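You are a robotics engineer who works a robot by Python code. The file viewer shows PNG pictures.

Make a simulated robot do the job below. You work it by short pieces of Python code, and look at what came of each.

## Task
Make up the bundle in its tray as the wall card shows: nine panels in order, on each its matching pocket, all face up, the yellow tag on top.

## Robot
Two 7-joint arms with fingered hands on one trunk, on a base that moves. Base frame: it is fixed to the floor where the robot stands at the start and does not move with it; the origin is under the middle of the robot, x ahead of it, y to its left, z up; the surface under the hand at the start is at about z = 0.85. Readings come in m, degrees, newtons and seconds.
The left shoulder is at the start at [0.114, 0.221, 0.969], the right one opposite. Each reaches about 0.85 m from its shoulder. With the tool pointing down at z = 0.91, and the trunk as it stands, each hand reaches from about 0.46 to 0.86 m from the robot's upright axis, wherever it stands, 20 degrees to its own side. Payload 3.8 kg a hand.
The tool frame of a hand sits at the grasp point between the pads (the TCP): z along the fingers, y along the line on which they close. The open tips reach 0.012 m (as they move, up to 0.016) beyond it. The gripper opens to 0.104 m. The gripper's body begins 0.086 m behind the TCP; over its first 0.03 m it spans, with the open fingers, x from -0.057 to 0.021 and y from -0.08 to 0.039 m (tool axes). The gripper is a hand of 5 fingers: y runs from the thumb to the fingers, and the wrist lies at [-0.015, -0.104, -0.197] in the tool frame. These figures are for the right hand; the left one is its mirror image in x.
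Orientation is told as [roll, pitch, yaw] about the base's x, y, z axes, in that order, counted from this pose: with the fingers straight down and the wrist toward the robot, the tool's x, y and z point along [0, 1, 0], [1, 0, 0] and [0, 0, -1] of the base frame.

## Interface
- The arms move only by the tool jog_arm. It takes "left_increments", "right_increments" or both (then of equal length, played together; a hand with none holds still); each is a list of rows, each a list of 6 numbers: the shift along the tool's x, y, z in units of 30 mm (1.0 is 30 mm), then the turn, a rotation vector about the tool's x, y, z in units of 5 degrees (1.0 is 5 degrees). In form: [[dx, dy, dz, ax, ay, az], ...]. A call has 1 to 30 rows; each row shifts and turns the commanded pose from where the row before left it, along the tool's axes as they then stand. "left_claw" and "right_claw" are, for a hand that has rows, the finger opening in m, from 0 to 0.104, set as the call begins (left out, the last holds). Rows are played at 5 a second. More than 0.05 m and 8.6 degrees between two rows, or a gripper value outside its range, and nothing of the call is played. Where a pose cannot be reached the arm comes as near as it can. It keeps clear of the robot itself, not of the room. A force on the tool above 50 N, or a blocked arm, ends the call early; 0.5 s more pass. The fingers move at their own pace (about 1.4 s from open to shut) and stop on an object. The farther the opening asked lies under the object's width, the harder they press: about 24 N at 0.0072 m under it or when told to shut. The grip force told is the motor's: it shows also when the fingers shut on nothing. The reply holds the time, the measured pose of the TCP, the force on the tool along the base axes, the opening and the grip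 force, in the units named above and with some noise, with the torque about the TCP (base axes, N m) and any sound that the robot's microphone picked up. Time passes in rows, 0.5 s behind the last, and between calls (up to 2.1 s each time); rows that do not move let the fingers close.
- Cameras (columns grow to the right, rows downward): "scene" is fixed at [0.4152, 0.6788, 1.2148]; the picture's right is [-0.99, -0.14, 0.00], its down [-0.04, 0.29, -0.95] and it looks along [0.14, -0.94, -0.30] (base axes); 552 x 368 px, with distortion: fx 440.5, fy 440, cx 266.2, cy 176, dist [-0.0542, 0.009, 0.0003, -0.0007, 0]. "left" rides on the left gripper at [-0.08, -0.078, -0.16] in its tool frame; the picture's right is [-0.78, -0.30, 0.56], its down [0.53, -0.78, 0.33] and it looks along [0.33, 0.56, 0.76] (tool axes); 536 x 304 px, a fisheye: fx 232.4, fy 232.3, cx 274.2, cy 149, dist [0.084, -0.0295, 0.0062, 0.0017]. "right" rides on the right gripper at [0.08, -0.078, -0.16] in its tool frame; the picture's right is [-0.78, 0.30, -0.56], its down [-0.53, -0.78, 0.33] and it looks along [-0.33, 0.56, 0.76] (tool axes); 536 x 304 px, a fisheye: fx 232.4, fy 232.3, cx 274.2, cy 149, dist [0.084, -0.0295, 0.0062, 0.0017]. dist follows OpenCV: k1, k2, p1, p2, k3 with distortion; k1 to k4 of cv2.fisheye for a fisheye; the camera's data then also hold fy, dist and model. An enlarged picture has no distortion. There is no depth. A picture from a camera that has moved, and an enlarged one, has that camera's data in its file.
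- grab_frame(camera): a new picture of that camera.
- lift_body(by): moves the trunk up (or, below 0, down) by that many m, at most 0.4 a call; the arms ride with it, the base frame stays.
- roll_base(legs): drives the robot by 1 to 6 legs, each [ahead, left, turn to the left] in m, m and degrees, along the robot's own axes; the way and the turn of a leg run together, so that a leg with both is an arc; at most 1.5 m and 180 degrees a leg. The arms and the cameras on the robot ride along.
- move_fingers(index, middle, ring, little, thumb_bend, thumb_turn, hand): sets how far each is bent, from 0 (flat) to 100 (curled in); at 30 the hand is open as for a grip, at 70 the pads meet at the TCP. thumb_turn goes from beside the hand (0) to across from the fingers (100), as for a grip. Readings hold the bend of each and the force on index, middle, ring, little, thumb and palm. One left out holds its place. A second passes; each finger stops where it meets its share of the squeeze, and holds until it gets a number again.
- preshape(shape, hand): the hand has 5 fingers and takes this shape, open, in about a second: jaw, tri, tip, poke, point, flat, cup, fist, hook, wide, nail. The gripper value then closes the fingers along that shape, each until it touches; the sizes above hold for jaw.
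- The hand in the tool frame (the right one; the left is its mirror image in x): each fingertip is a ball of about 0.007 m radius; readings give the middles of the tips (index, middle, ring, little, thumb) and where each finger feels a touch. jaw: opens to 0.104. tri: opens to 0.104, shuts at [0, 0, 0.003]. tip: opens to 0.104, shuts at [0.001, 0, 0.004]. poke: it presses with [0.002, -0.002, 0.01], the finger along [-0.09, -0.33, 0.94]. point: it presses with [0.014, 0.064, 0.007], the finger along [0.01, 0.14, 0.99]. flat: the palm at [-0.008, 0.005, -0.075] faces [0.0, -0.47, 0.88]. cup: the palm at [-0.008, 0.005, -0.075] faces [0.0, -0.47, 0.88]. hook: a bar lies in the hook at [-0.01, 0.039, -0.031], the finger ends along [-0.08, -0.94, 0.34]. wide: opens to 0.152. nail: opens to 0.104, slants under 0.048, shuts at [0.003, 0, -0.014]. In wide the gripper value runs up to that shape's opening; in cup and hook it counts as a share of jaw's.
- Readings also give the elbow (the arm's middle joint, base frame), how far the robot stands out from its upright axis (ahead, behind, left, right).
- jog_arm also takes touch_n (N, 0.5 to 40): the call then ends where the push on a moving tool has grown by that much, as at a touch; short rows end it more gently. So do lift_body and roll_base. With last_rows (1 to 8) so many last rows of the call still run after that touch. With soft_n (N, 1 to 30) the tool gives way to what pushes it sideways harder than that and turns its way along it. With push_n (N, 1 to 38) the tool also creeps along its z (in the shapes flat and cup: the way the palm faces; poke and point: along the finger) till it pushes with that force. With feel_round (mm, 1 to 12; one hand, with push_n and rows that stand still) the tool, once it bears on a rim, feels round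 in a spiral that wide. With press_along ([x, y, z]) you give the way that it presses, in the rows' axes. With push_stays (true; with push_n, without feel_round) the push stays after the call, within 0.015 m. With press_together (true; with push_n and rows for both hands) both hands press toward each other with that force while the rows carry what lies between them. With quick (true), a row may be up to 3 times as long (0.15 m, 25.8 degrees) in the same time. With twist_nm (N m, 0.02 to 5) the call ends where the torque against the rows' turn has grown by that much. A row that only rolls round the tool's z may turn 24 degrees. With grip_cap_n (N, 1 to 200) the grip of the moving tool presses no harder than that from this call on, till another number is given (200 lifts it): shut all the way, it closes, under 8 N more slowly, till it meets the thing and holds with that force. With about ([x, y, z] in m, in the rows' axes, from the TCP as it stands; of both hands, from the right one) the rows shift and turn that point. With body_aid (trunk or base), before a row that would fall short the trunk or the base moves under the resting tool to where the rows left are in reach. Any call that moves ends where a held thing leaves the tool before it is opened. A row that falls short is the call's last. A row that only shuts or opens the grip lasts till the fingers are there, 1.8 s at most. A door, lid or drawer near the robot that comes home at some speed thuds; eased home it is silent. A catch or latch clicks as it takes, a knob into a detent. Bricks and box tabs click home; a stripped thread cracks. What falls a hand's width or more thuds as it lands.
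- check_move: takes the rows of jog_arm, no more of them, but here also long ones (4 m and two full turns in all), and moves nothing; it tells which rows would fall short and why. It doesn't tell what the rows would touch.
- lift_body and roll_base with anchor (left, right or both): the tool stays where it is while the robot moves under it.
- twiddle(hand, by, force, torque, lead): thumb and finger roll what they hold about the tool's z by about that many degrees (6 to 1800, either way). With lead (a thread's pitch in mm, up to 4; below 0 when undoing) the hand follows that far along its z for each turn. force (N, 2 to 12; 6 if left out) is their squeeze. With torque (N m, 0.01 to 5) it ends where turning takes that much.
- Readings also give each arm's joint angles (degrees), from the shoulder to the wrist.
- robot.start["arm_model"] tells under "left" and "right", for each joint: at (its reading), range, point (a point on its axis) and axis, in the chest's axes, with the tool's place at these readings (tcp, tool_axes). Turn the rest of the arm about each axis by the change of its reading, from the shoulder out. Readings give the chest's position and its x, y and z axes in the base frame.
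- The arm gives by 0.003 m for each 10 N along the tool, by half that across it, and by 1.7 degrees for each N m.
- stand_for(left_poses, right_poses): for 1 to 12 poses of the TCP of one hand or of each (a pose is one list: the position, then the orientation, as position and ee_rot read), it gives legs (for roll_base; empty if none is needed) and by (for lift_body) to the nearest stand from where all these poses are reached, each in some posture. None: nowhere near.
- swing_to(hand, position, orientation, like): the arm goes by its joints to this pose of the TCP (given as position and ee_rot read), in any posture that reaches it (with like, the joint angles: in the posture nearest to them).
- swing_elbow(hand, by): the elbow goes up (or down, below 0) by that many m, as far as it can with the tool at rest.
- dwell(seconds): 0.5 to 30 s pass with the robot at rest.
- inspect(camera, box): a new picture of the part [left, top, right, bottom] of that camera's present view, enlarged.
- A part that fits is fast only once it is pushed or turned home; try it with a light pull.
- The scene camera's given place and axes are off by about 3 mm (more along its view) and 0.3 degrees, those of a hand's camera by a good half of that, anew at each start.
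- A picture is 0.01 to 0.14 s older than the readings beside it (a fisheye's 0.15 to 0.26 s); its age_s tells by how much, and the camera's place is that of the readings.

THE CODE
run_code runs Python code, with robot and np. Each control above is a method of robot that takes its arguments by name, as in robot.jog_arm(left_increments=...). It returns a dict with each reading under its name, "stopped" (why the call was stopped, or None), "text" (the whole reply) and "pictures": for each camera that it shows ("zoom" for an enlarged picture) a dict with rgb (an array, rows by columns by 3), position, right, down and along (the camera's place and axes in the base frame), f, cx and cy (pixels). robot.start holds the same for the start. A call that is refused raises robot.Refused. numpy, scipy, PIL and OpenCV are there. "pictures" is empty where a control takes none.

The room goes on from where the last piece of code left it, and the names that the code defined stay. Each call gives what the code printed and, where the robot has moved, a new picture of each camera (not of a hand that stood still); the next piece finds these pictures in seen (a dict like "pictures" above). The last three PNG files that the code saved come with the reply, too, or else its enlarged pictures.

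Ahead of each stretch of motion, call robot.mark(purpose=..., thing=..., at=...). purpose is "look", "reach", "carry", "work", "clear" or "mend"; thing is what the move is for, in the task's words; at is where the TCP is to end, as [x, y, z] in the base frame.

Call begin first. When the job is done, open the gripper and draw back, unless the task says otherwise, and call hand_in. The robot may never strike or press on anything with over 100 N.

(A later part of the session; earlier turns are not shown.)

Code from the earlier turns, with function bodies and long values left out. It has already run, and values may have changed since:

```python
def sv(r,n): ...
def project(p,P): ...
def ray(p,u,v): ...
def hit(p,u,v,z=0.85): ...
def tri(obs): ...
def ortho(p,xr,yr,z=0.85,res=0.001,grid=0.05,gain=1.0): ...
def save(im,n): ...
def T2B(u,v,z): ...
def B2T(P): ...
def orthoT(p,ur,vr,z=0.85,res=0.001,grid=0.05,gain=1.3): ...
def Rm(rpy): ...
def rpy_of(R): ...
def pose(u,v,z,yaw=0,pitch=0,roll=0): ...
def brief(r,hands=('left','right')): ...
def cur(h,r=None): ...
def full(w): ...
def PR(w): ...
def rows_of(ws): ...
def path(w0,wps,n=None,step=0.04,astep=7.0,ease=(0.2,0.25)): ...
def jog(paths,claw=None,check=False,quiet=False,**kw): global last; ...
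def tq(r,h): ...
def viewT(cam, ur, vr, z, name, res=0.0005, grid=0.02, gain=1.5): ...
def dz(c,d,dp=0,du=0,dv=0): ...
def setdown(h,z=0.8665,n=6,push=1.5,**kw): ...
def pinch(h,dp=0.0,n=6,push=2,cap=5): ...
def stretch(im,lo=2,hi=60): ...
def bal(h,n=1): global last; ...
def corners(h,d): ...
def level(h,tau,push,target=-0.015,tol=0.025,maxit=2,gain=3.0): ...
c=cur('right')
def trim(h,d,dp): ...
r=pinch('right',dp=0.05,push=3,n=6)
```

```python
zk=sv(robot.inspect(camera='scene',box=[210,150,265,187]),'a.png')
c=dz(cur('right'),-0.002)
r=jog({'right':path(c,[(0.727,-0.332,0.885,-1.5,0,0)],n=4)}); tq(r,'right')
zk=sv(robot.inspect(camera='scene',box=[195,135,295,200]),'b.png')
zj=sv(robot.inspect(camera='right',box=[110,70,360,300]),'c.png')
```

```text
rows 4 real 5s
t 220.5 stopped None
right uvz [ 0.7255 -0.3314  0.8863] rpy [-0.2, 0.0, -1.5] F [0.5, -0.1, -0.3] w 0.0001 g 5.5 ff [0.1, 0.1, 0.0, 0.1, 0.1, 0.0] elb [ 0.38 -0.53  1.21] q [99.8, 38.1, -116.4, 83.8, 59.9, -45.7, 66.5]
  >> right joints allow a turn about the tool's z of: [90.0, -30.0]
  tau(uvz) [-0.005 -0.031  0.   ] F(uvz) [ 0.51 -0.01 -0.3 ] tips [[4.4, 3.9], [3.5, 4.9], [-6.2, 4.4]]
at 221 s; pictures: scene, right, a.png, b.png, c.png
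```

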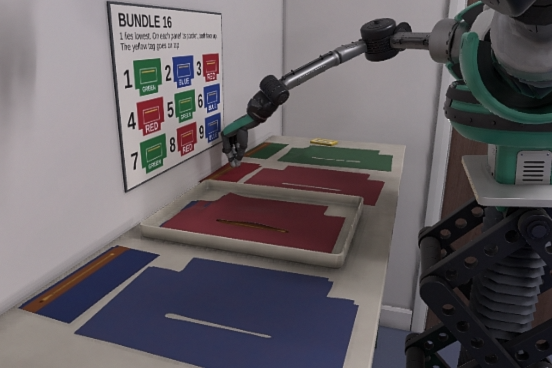

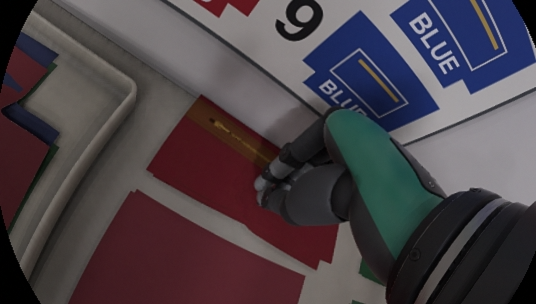

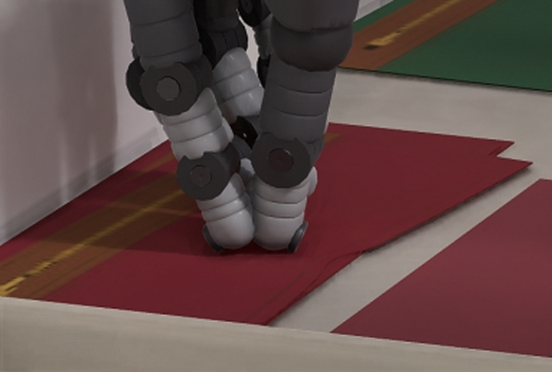

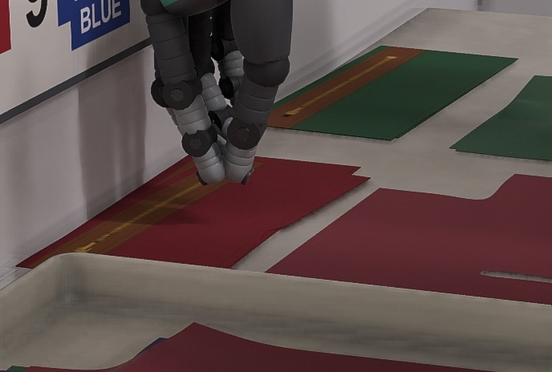

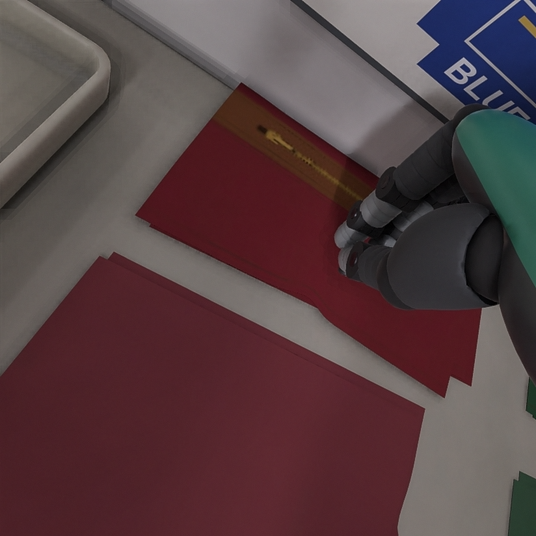

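```python
q=viewT('right',(0.66,0.82),(-0.47,-0.20),0.853,'a.png',res=0.0003,gain=2.2,grid=0.01)
zj=sv(robot.inspect(camera='right',box=[200,180,345,275]),'c.png')
```

```text
at 221 s; pictures: a.png, c.png
```

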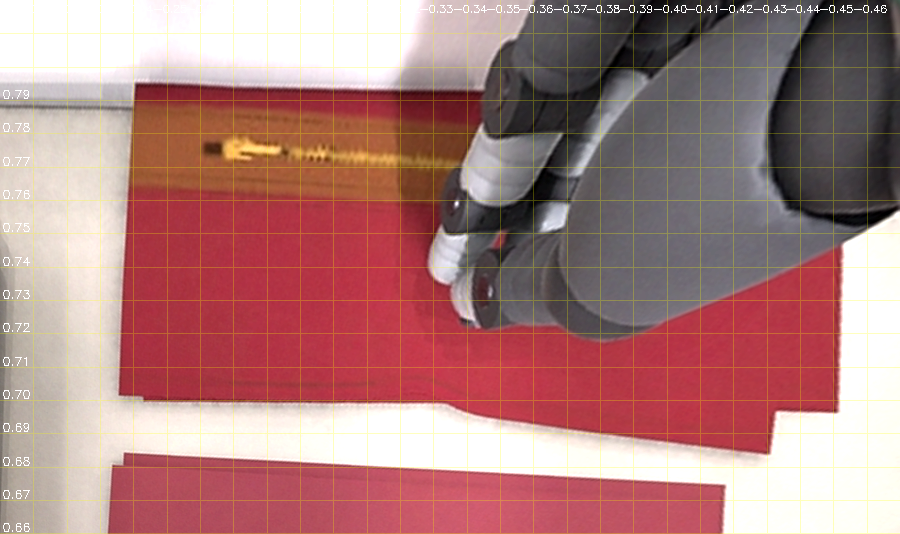

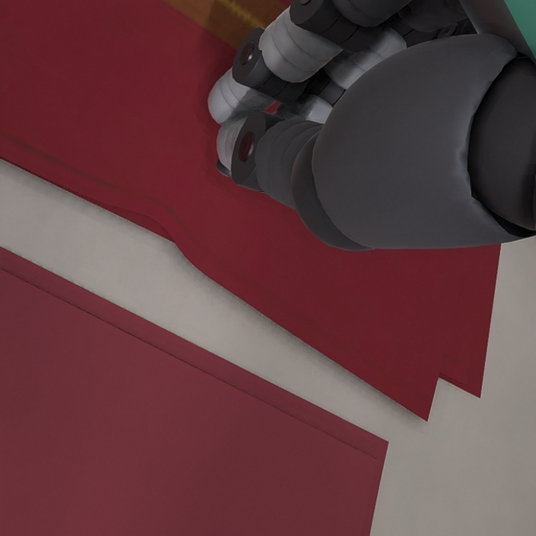

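```python
robot.mark(purpose='mend',thing='red pocket',at=list(T2B(0.7355,-0.331,0.864)))
c=cur('right')
r=jog({'right':path(c,[(0.7355,-0.331,0.869,-3,0.0,0)],n=4)},claw={'right':0.04},grip_cap_n=200); tq(r,'right')
r=setdown('right',z=0.866,push=4,n=5,u=0.7355,pitch=0.0,roll=0)
tau,F=bal('right')
zk=sv(robot.inspect(camera='scene',box=[200,135,275,187]),'a.png')
q=viewT('right',(0.66,0.82),(-0.47,-0.20),0.853,'b.png',res=0.0003,gain=2.2,grid=0.01)
```

```text
rows 4 real 3s
t 222.3 stopped None
right uvz [ 0.7366 -0.3314  0.8664] rpy [-0.2, 0.4, -2.7] F [-0.3, 0.3, -0.4] w 0.039 g 0.0 ff [0.0, 0.0, 0.0, 0.0, 0.2, 0.0] elb [ 0.39 -0.52  1.2 ] q [96.8, 35.5, -116.1, 78.9, 59.5, -44.2, 66.7]
  >> right joints allow a turn about the tool's z of: [80.0, -20.0]
  tau(uvz) [-0.03  -0.005  0.06 ] F(uvz) [-0.35  0.24 -0.4 ] tips [[27.2, 4.0], [26.7, 3.9], [-28.0, 2.5]]
rows 8 real 8s
t 224.4 stopped None
right uvz [ 0.7353 -0.3327  0.863 ] rpy [0.0, -0.3, -3.1] F [1.3, -0.3, 4.7] w 0.0406 g 0.1 ff [0.1, 0.0, 0.1, 0.1, 0.0, 0.1] elb [ 0.39 -0.52  1.19] q [96.3, 35.7, -116.0, 79.3, 57.7, -44.1, 68.6]
  >> left_mean force: [-0.08, 0.15, 0.01]
  >> right_mean force: [0.61, 0.01, 4.06]
  >> right joints allow a turn about the tool's z of: [80.0, -20.0]
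  tau(uvz) [-0.018  0.048  0.03 ] F(uvz) [ 1.33 -0.07  4.7 ] tips [[25.9, 3.1], [27.4, 4.8], [-28.0, 2.5]]
tau_v [np.float64(0.048), np.float64(0.061)] Fz [4.7, 3.64] pitch -0.3
at 225 s; pictures: scene, right, a.png, b.png
```

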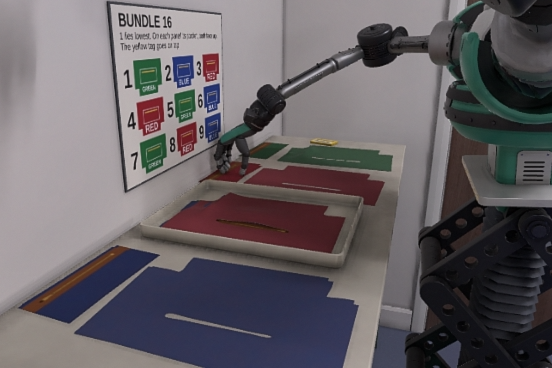

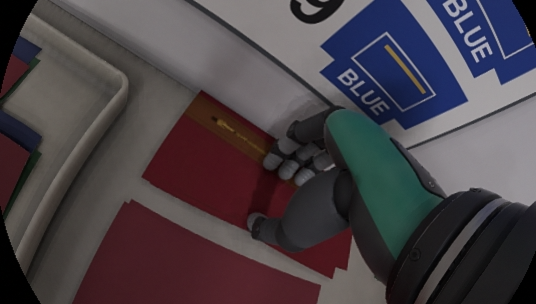

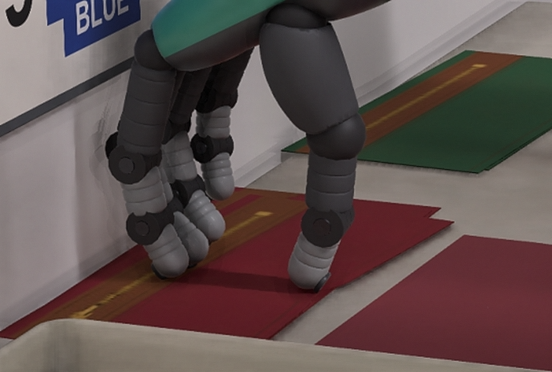

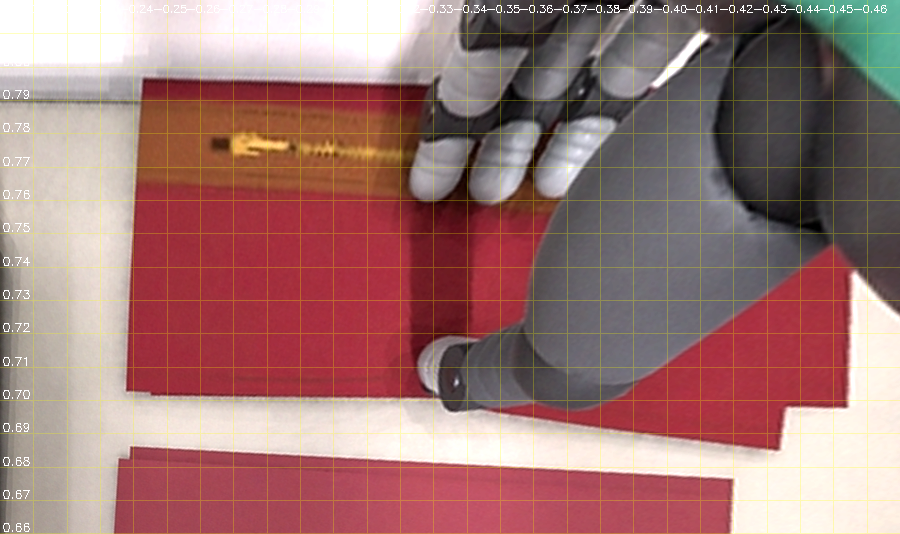

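```python
tau,F=trim('right',-0.0001,0.22)
if abs(tau+0.01)<0.045 and 3<F<6:
    robot.mark(purpose='work',thing='red pocket',at=list(T2B(0.735,-0.332,0.864)))
    r=pinch('right',dp=0.05,push=4.5,n=7)
    zk=sv(robot.inspect(camera='scene',box=[195,135,295,200]),'b.png')
    zj=sv(robot.inspect(camera='right',box=[110,70,360,300]),'c.png')
```

```text
tau_v [np.float64(0.038), np.float64(0.056)] Fz [4.1, 3.77] pitch -0.3
at 226 s; pictures: scene
```

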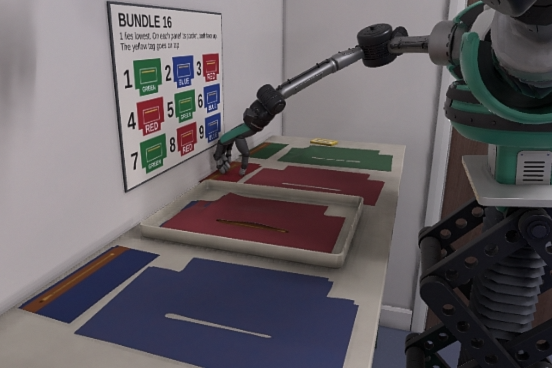

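```python
tau,F=trim('right',0.0,0.25)
if abs(tau+0.01)<0.045 and 3<F<6:
    robot.mark(purpose='work',thing='red pocket',at=list(T2B(0.735,-0.332,0.864)))
    r=pinch('right',dp=0.05,push=4.5,n=7)
    zk=sv(robot.inspect(camera='scene',box=[195,135,295,200]),'b.png')
    zj=sv(robot.inspect(camera='right',box=[110,70,360,300]),'c.png')
```

```text
tau_v [np.float64(-0.128), np.float64(-0.058)] Fz [3.0, 3.46] pitch -0.1
at 227 s; pictures: scene
```

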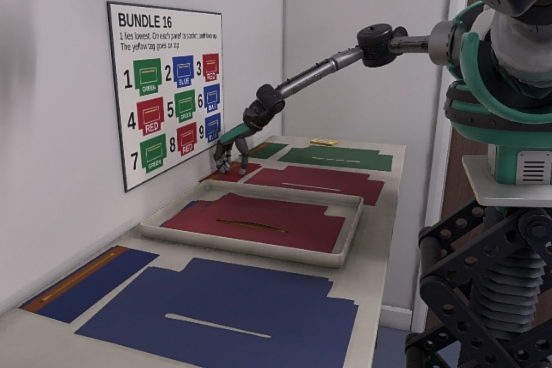

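```python
robot.mark(purpose='work',thing='red pocket',at=list(T2B(0.735,-0.332,0.864)))
c=cur('right'); e=dz(c,-0.0003,-0.1)
r=jog({'right':[c]+[e]*7},claw={'right':0.0},grip_cap_n=5,push_n=4.5); tq(r,'right')
zk=sv(robot.inspect(camera='scene',box=[195,135,295,200]),'b.png')
zj=sv(robot.inspect(camera='right',box=[110,70,360,300]),'c.png')
```

```text
rows 7 real 9s
t 229.1 stopped None
right uvz [ 0.7357 -0.3308  0.8635] rpy [0.4, 0.1, -3.0] F [-0.5, 0.5, 6.1] w 0.0001 g 4.7 ff [0.0, 0.0, 0.1, 0.0, 0.0, 0.0] elb [ 0.39 -0.52  1.19] q [96.2, 35.6, -115.7, 78.9, 58.8, -44.0, 67.6]
  >> left_mean force: [0.15, 0.0, 0.05]
  >> right_mean force: [-0.09, 0.21, 5.13]
  >> right joints allow a turn about the tool's z of: [80.0, -20.0]
  tau(uvz) [ 0.006  0.082 -0.01 ] F(uvz) [-0.58  0.41  6.1 ] tips [[1.7, 3.6], [3.1, 3.8], [-10.7, 4.3]]
at 229 s; pictures: scene, right, b.png, c.png
```

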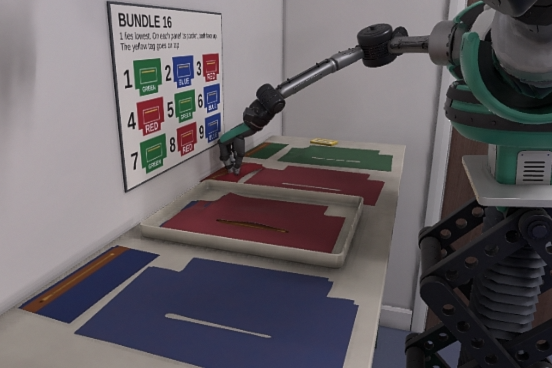

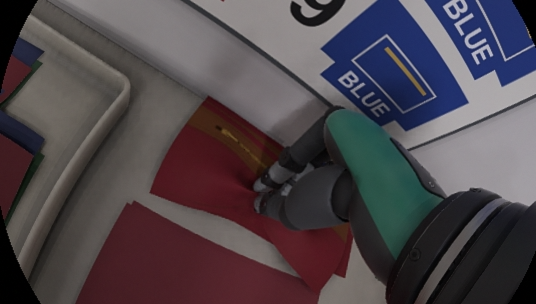

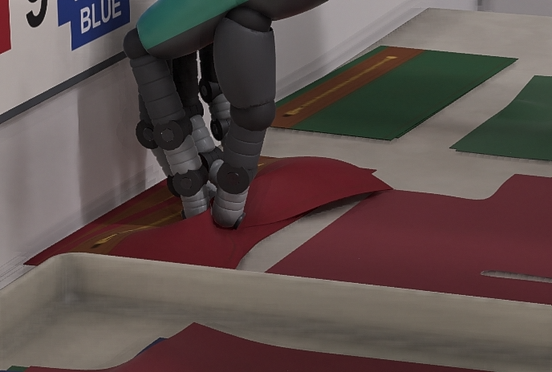

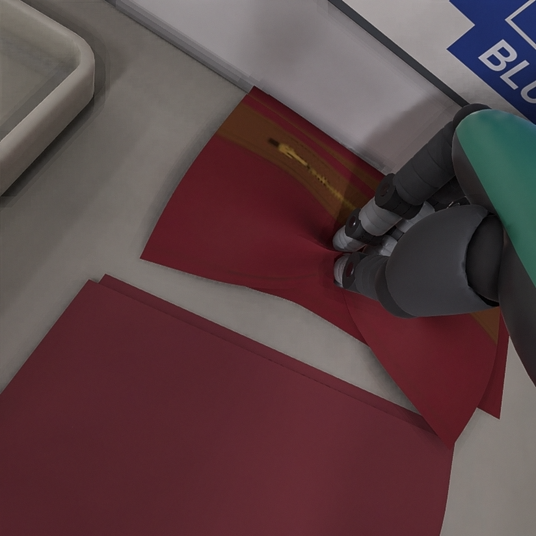

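```python
robot.mark(purpose='carry',thing='red pocket',at=list(T2B(0.572,-0.046,0.912)))
c=dz(cur('right'),-0.002)
p=path(c,[(0.722,-0.33,0.91,-1,0,0),(0.67,-0.27,0.96,22,0,0),(0.59,-0.11,0.965,72,-3,0),(0.572,-0.046,0.928,98,-5,0)],step=0.04,astep=7,ease=(0.25,0.3))
t=jog({'right':p},check=True); print(t.split('\n')[0])
if t.startswith('every'):
    r=jog({'right':p}); tq(r,'right')
    zk=sv(robot.inspect(camera='scene',box=[170,130,340,250]),'b.png')
    q=viewT('right',(0.35,0.79),(-0.22,0.12),0.90,'a.png',gain=2)
    q=viewT('left',(0.45,0.82),(-0.48,0.12),0.86,'c.png',gain=1.5,res=0.0006)
```

```text
every row is in reach
rows 21 real 14s
t 234.0 stopped None
right uvz [ 0.5712 -0.0473  0.9271] rpy [0.0, -4.7, 98.1] F [0.3, 0.1, 0.1] w 0.0001 g 5.5 ff [0.1, 0.1, 0.0, 0.0, 0.1, 0.0] elb [ 0.42 -0.43  1.16] q [86.8, 18.0, -92.9, 77.9, 114.3, -52.1, -49.9]
  >> right joints allow a turn about the tool's z of: [30.0, -60.0]
  tau(uvz) [-0.012  0.008  0.02 ] F(uvz) [0.28 0.15 0.1 ] tips [[1.7, 3.6], [3.5, 4.1], [-8.5, 4.1]]
at 234 s; pictures: scene, right, b.png, a.png, c.png
```

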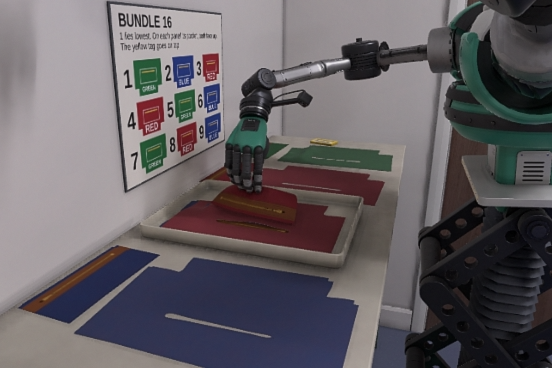

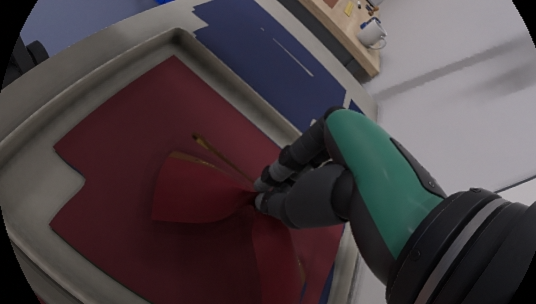

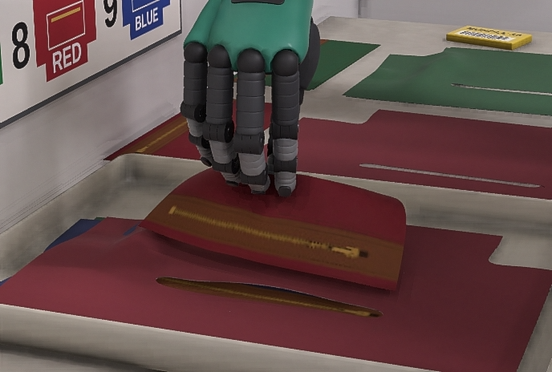

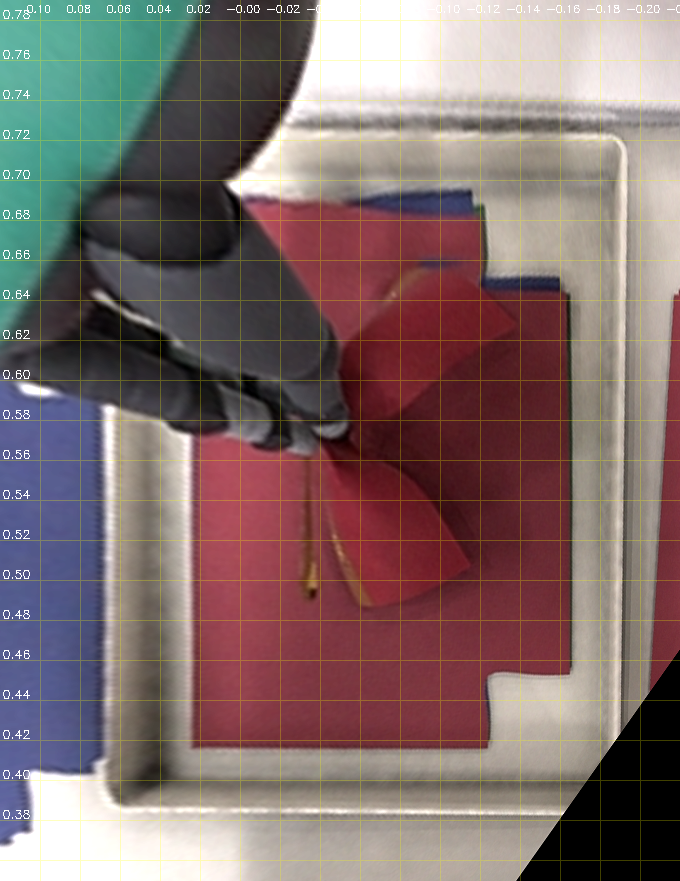

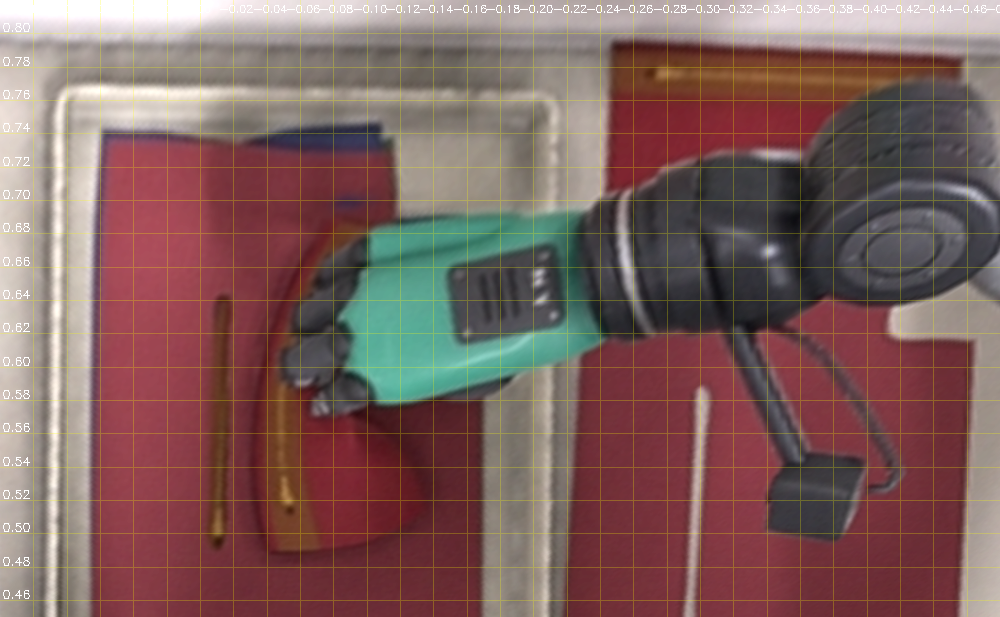

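```python
c=cur('right')
p=path(c,[(0.572,-0.037,0.912,110,-16,0)],n=4)
t=jog({'right':p},check=True); print(t.split('\n')[0])
if t.startswith('every'):
    r=jog({'right':p})
    zk=sv(robot.inspect(camera='scene',box=[170,150,340,260]),'c.png')
    robot.mark(purpose='clear',thing='red pocket',at=list(T2B(0.572,-0.037,0.912)))
    c=cur('right')
    r=jog({'right':[c]*3},claw={'right':0.05})
    zk=sv(robot.inspect(camera='scene',box=[140,150,370,270]),'b.png')
    q=viewT('right',(0.35,0.79),(-0.22,0.12),0.866,'a.png',gain=2)
```

```text
every row is in reach
rows 4 real 4s
t 235.4 stopped None
right uvz [ 0.5709 -0.0356  0.9129] rpy [-0.1, -16.2, 109.9] F [0.4, 0.1, 0.2] w 0.0001 g 4.2 ff [0.0, 0.0, 0.0, 0.1, 0.0, 0.0] elb [ 0.41 -0.41  1.12] q [77.6, 13.8, -84.8, 64.7, 125.5, -61.2, -75.4]
  >> right joints allow a turn about the tool's z of: [40.0, -40.0]
rows 2 real 5s
t 236.8 stopped None
right uvz [ 0.571  -0.0359  0.9127] rpy [0.0, -16.1, 109.9] F [-0.4, -0.5, 0.5] w 0.049 g 0.0 ff [0.0, 0.0, 0.0, 0.0, 0.0, 0.0] elb [ 0.41 -0.41  1.12] q [77.6, 13.8, -84.9, 64.8, 125.4, -61.1, -75.2]
  >> left_mean force: [-0.02, 0.08, 0.0]
  >> right_mean force: [-0.05, -0.12, -0.07]
  >> right joints allow a turn about the tool's z of: [40.0, -40.0]
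at 237 s; pictures: scene, right, c.png, b.png, a.png
```

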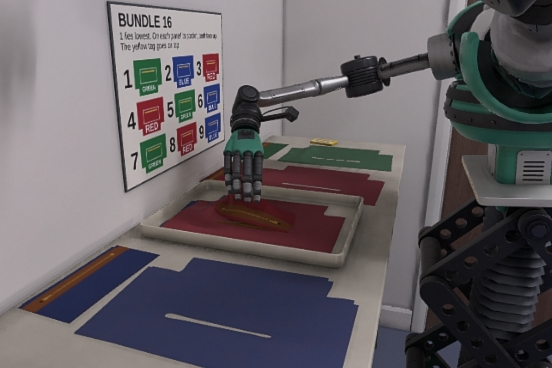

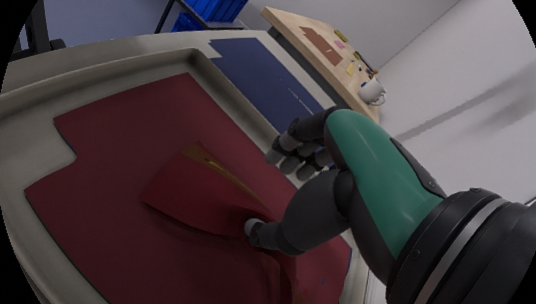

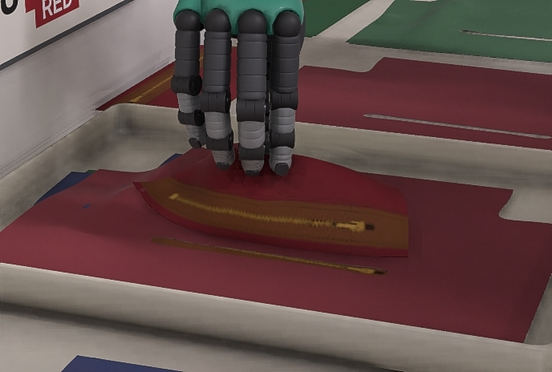

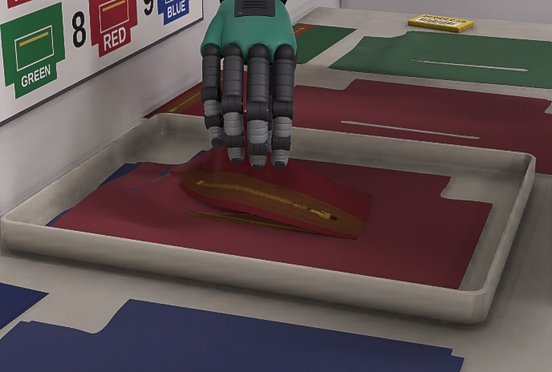

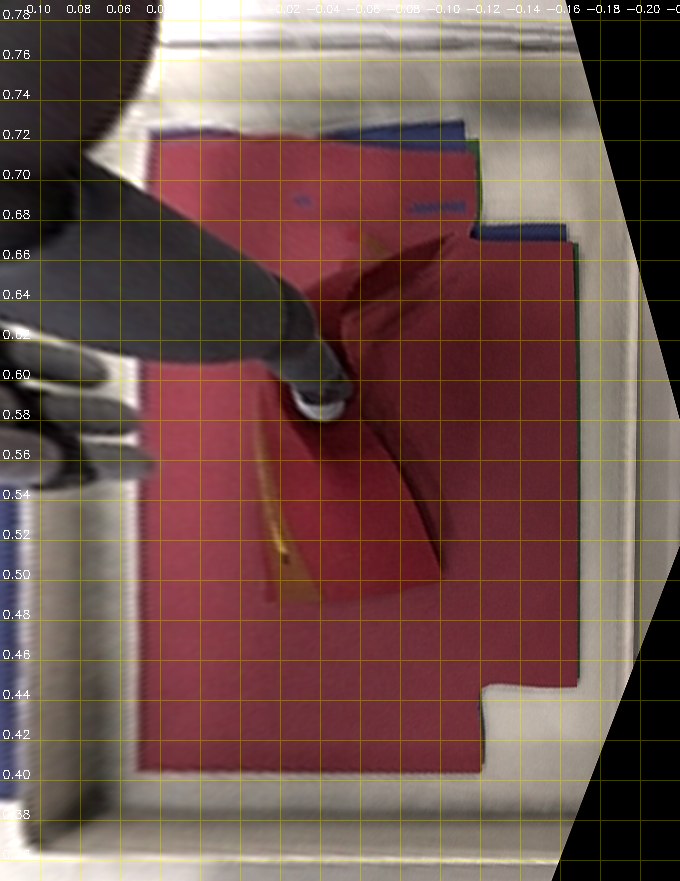

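```python
zk=sv(robot.inspect(camera='scene',box=[190,175,320,250]),'b.png')
zj=sv(robot.inspect(camera='right',box=[120,120,360,304]),'c.png')
q=viewT('left',(0.42,0.76),(-0.20,0.09),0.866,'a.png',gain=1.8,res=0.0004)
```

```text
at 237 s; pictures: b.png, c.png, a.png
```

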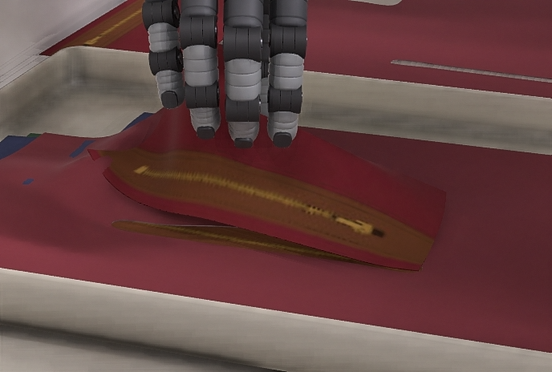

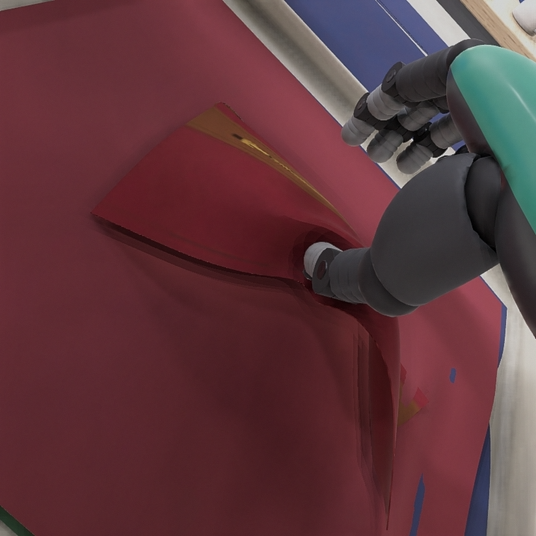

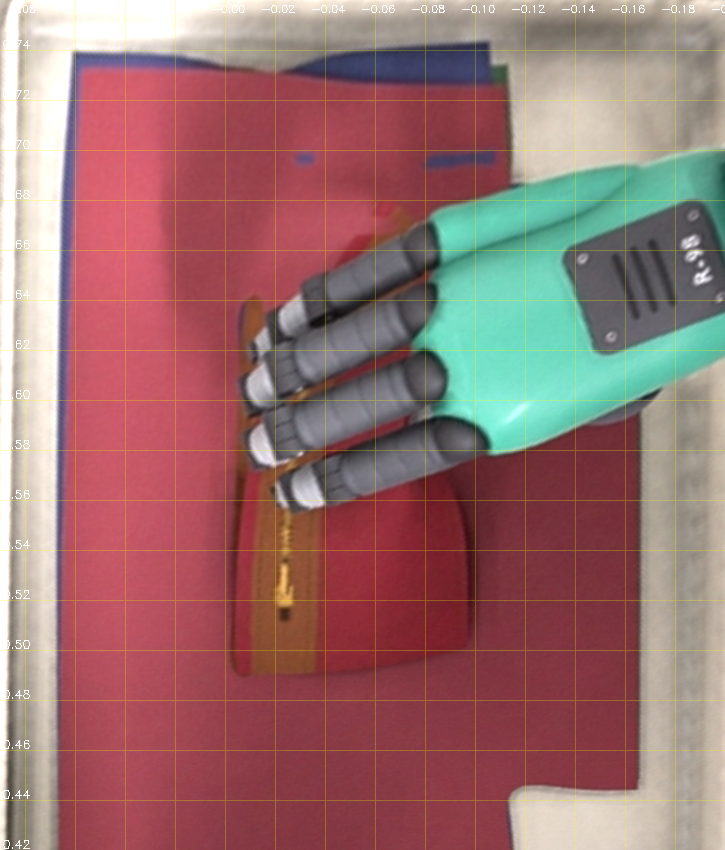

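```python
c=cur('right')
r=jog({'right':path(c,[(0.572,-0.055,0.96,105,-8,0)],n=4)})
zk=sv(robot.inspect(camera='scene',box=[190,175,320,250]),'b.png')
zj=sv(robot.inspect(camera='right',box=[120,120,360,304]),'c.png')
q=viewT('left',(0.42,0.76),(-0.20,0.09),0.866,'a.png',gain=1.8,res=0.0004)
```

```text
rows 4 real 7s
t 238.2 stopped None
right uvz [ 0.5741 -0.0552  0.9585] rpy [-0.2, -8.0, 105.0] F [-0.3, 0.4, 0.3] w 0.049 g 0.1 ff [0.0, 0.0, 0.0, 0.0, 0.0, 0.0] elb [ 0.42 -0.44  1.16] q [87.2, 18.6, -89.1, 75.4, 120.9, -58.7, -59.9]
  >> right joints allow a turn about the tool's z of: [40.0, -60.0]
at 238 s; pictures: scene, right, b.png, c.png, a.png
```

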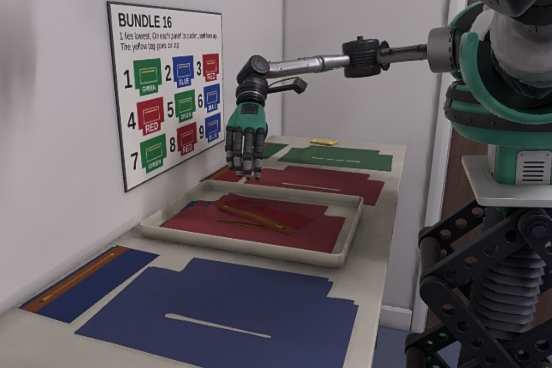

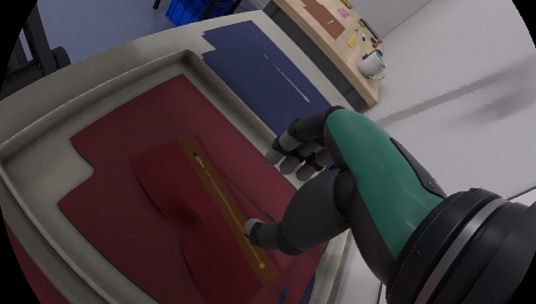

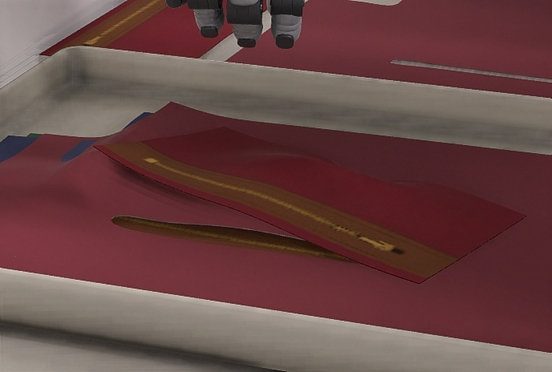

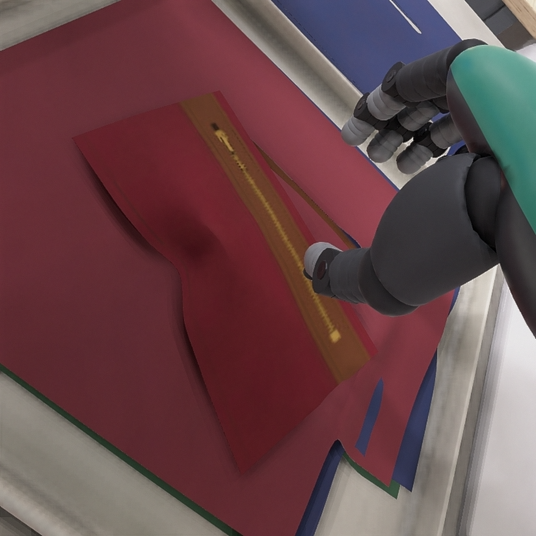

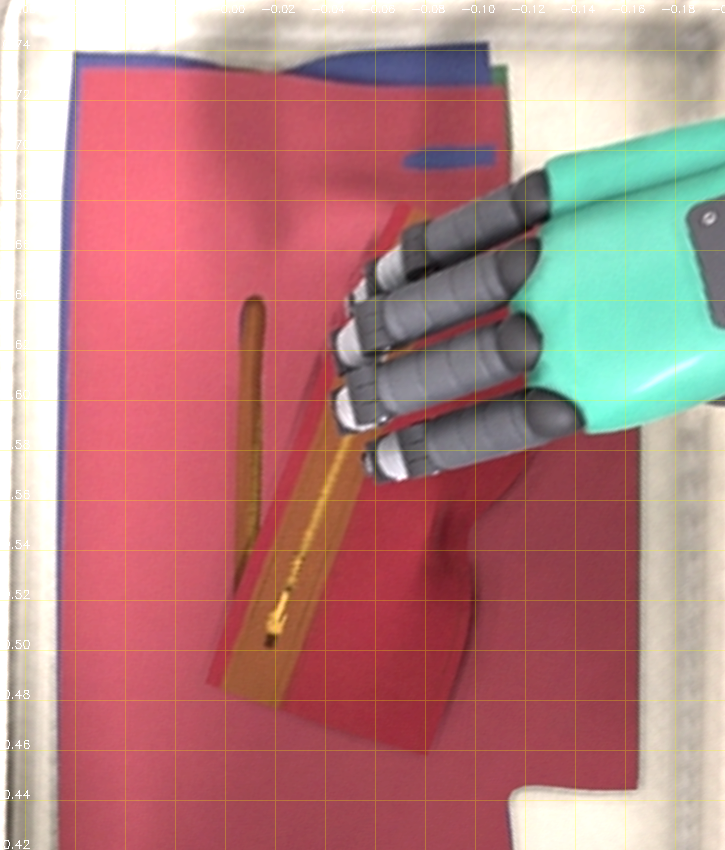

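```python
robot.mark(purpose='mend',thing='red pocket',at=list(T2B(0.635,-0.024,0.877)))
c=cur('right')
p=path(c,[(0.625,-0.069,0.905,96,-12,0),(0.632,-0.070,0.881,95,-12,0)],n=7)
t=jog({'right':p+[full((0.635,-0.024,0.877,112,-12,0))]},check=True); print(t.split('\n')[0])
r=jog({'right':p}); tq(r,'right')
zk=sv(robot.inspect(camera='scene',box=[190,175,320,250]),'b.png')
zj=sv(robot.inspect(camera='right',box=[120,120,360,304]),'c.png')
```

```text
right hand would fall short: row 8 (row 8: the arm is stretched; short by 0.004 m and 1.0 degrees; the last pose is in reach with the trunk moved by -0.15 m; with body_aid the robot looks for a place from which the rows are in reach)
rows 7 real 4s
t 240.0 stopped None
right uvz [ 0.6302 -0.0692  0.8823] rpy [0.3, -11.9, 95.4] F [0.3, 0.1, 0.3] w 0.049 g 0.0 ff [0.0, 0.1, 0.0, 0.0, 0.0, 0.0] elb [ 0.41 -0.42  1.12] q [77.7, 14.8, -87.1, 58.9, 122.3, -54.2, -69.4]
  >> right joints allow a turn about the tool's z of: [30.0, -30.0]
  tau(uvz) [0.01  0.002 0.   ] F(uvz) [0.28 0.15 0.3 ] tips [[32.3, 3.6], [31.7, 4.5], [-32.0, 2.7]]
at 240 s; pictures: scene, right, b.png, c.png
```

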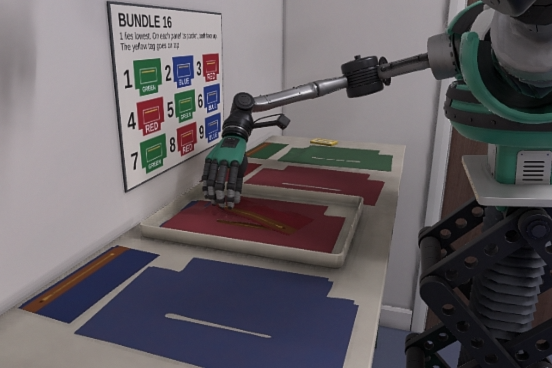

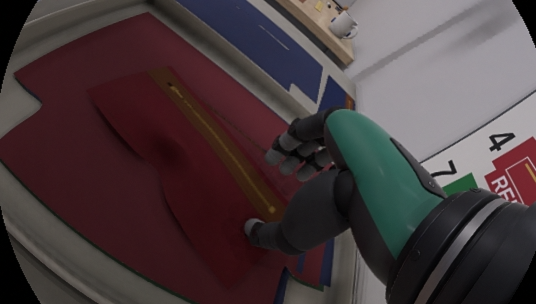

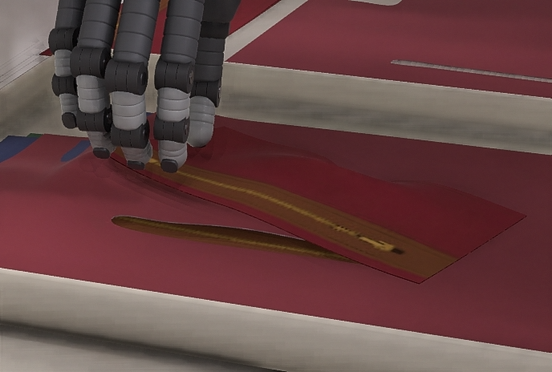

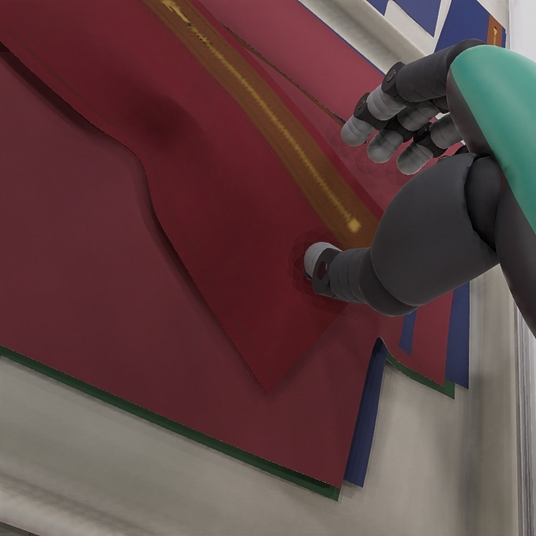

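```python
c=cur('right'); e=dz(c,-0.0035)
p=[c,e]+path(e,[dz(e,0,du=0.008,dv=0.048)],n=7)[1:]
t=jog({'right':p},check=True); print(t.split('\n')[0])
r=jog({'right':p}); tq(r,'right')
zk=sv(robot.inspect(camera='scene',box=[190,175,320,250]),'b.png')
q=viewT('right',(0.35,0.79),(-0.22,0.12),0.866,'a.png',gain=2)
```

```text
every row is in reach
rows 8 real 10s
t 241.9 stopped None
right uvz [ 0.6383 -0.022   0.8776] rpy [0.4, -11.9, 95.4] F [-0.7, -0.3, 0.4] w 0.049 g 0.0 ff [0.0, 0.0, 0.1, 0.0, 0.0, 0.0] elb [ 0.41 -0.36  1.11] q [77.1, 3.9, -85.5, 46.3, 121.2, -55.5, -70.9]
  >> right joints allow a turn about the tool's z of: [30.0, -10.0]
  tau(uvz) [ 0.036 -0.034 -0.01 ] F(uvz) [-0.64 -0.41  0.4 ] tips [[32.3, 3.6], [31.7, 4.5], [-32.0, 2.7]]
at 242 s; pictures: scene, right, b.png, a.png
```

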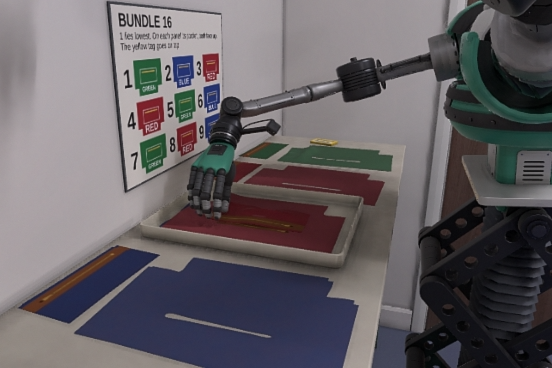

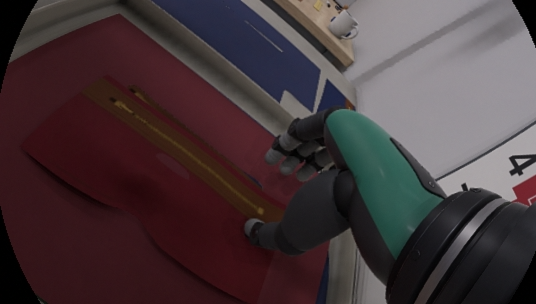

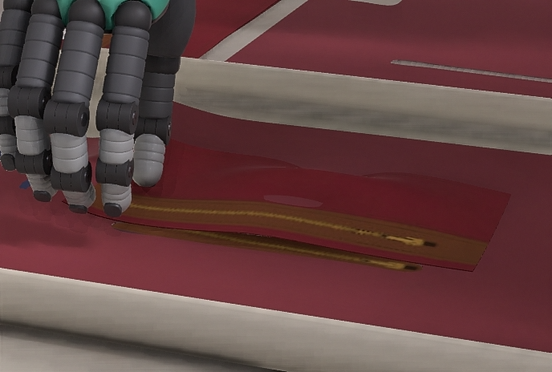

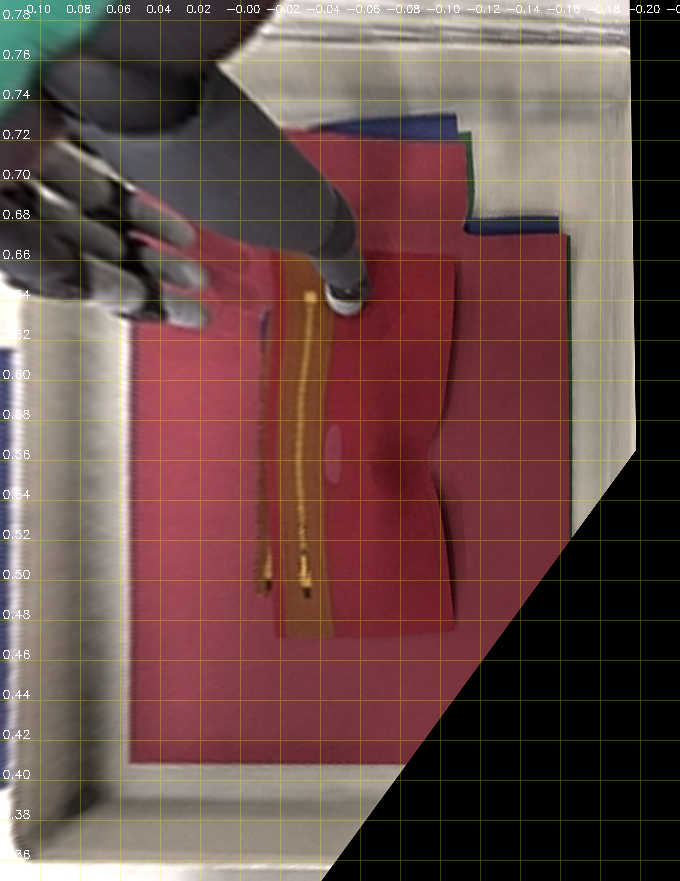

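```python
robot.mark(purpose='reach',thing='red panel',at=list(T2B(0.631,-0.343,0.864)))
c=cur('right')
p=path(c,[(0.635,-0.04,0.935,85,-10,0),(0.63,-0.21,0.95,38,-4,0),(0.631,-0.33,0.91,3,-1,0),(0.631,-0.343,0.873,-2,-0.2,0)],step=0.04,ease=(0.2,0.3))
t=jog({'right':p},check=True); print(t.split('\n')[0])
if t.startswith('every'):
    r=jog({'right':p},claw={'right':0.052}); tq(r,'right')
    zj=sv(robot.inspect(camera='right',box=[150,70,300,200]),'c.png')
    save(stretch(orthoT(zj,(0.61,0.72),(-0.37,-0.21),z=0.853,res=0.00018,gain=1.0,grid=0.01)),'b.png')
    q=viewT('left',(0.33,0.79),(-0.22,0.12),0.864,'a.png')
```

```text
every row is in reach
rows 19 real 10s
t 246.1 stopped None
right uvz [ 0.6302 -0.3415  0.8726] rpy [0.1, -0.2, -2.4] F [0.0, -0.6, -0.2] w 0.0512 g 0.0 ff [0.0, 0.0, 0.1, 0.0, 0.0, 0.0] elb [ 0.34 -0.58  1.21] q [101.7, 51.2, -120.8, 108.1, 44.5, -51.3, 82.2]
  >> right joints allow a turn about the tool's z of: [130.0, -30.0]
  tau(uvz) [-0.01  -0.002  0.01 ] F(uvz) [ 0.1  -0.59 -0.2 ] tips [[33.2, 4.3], [32.6, 4.5], [-33.1, 3.4]]
at 246 s; pictures: scene, right, c.png, b.png, a.png
```

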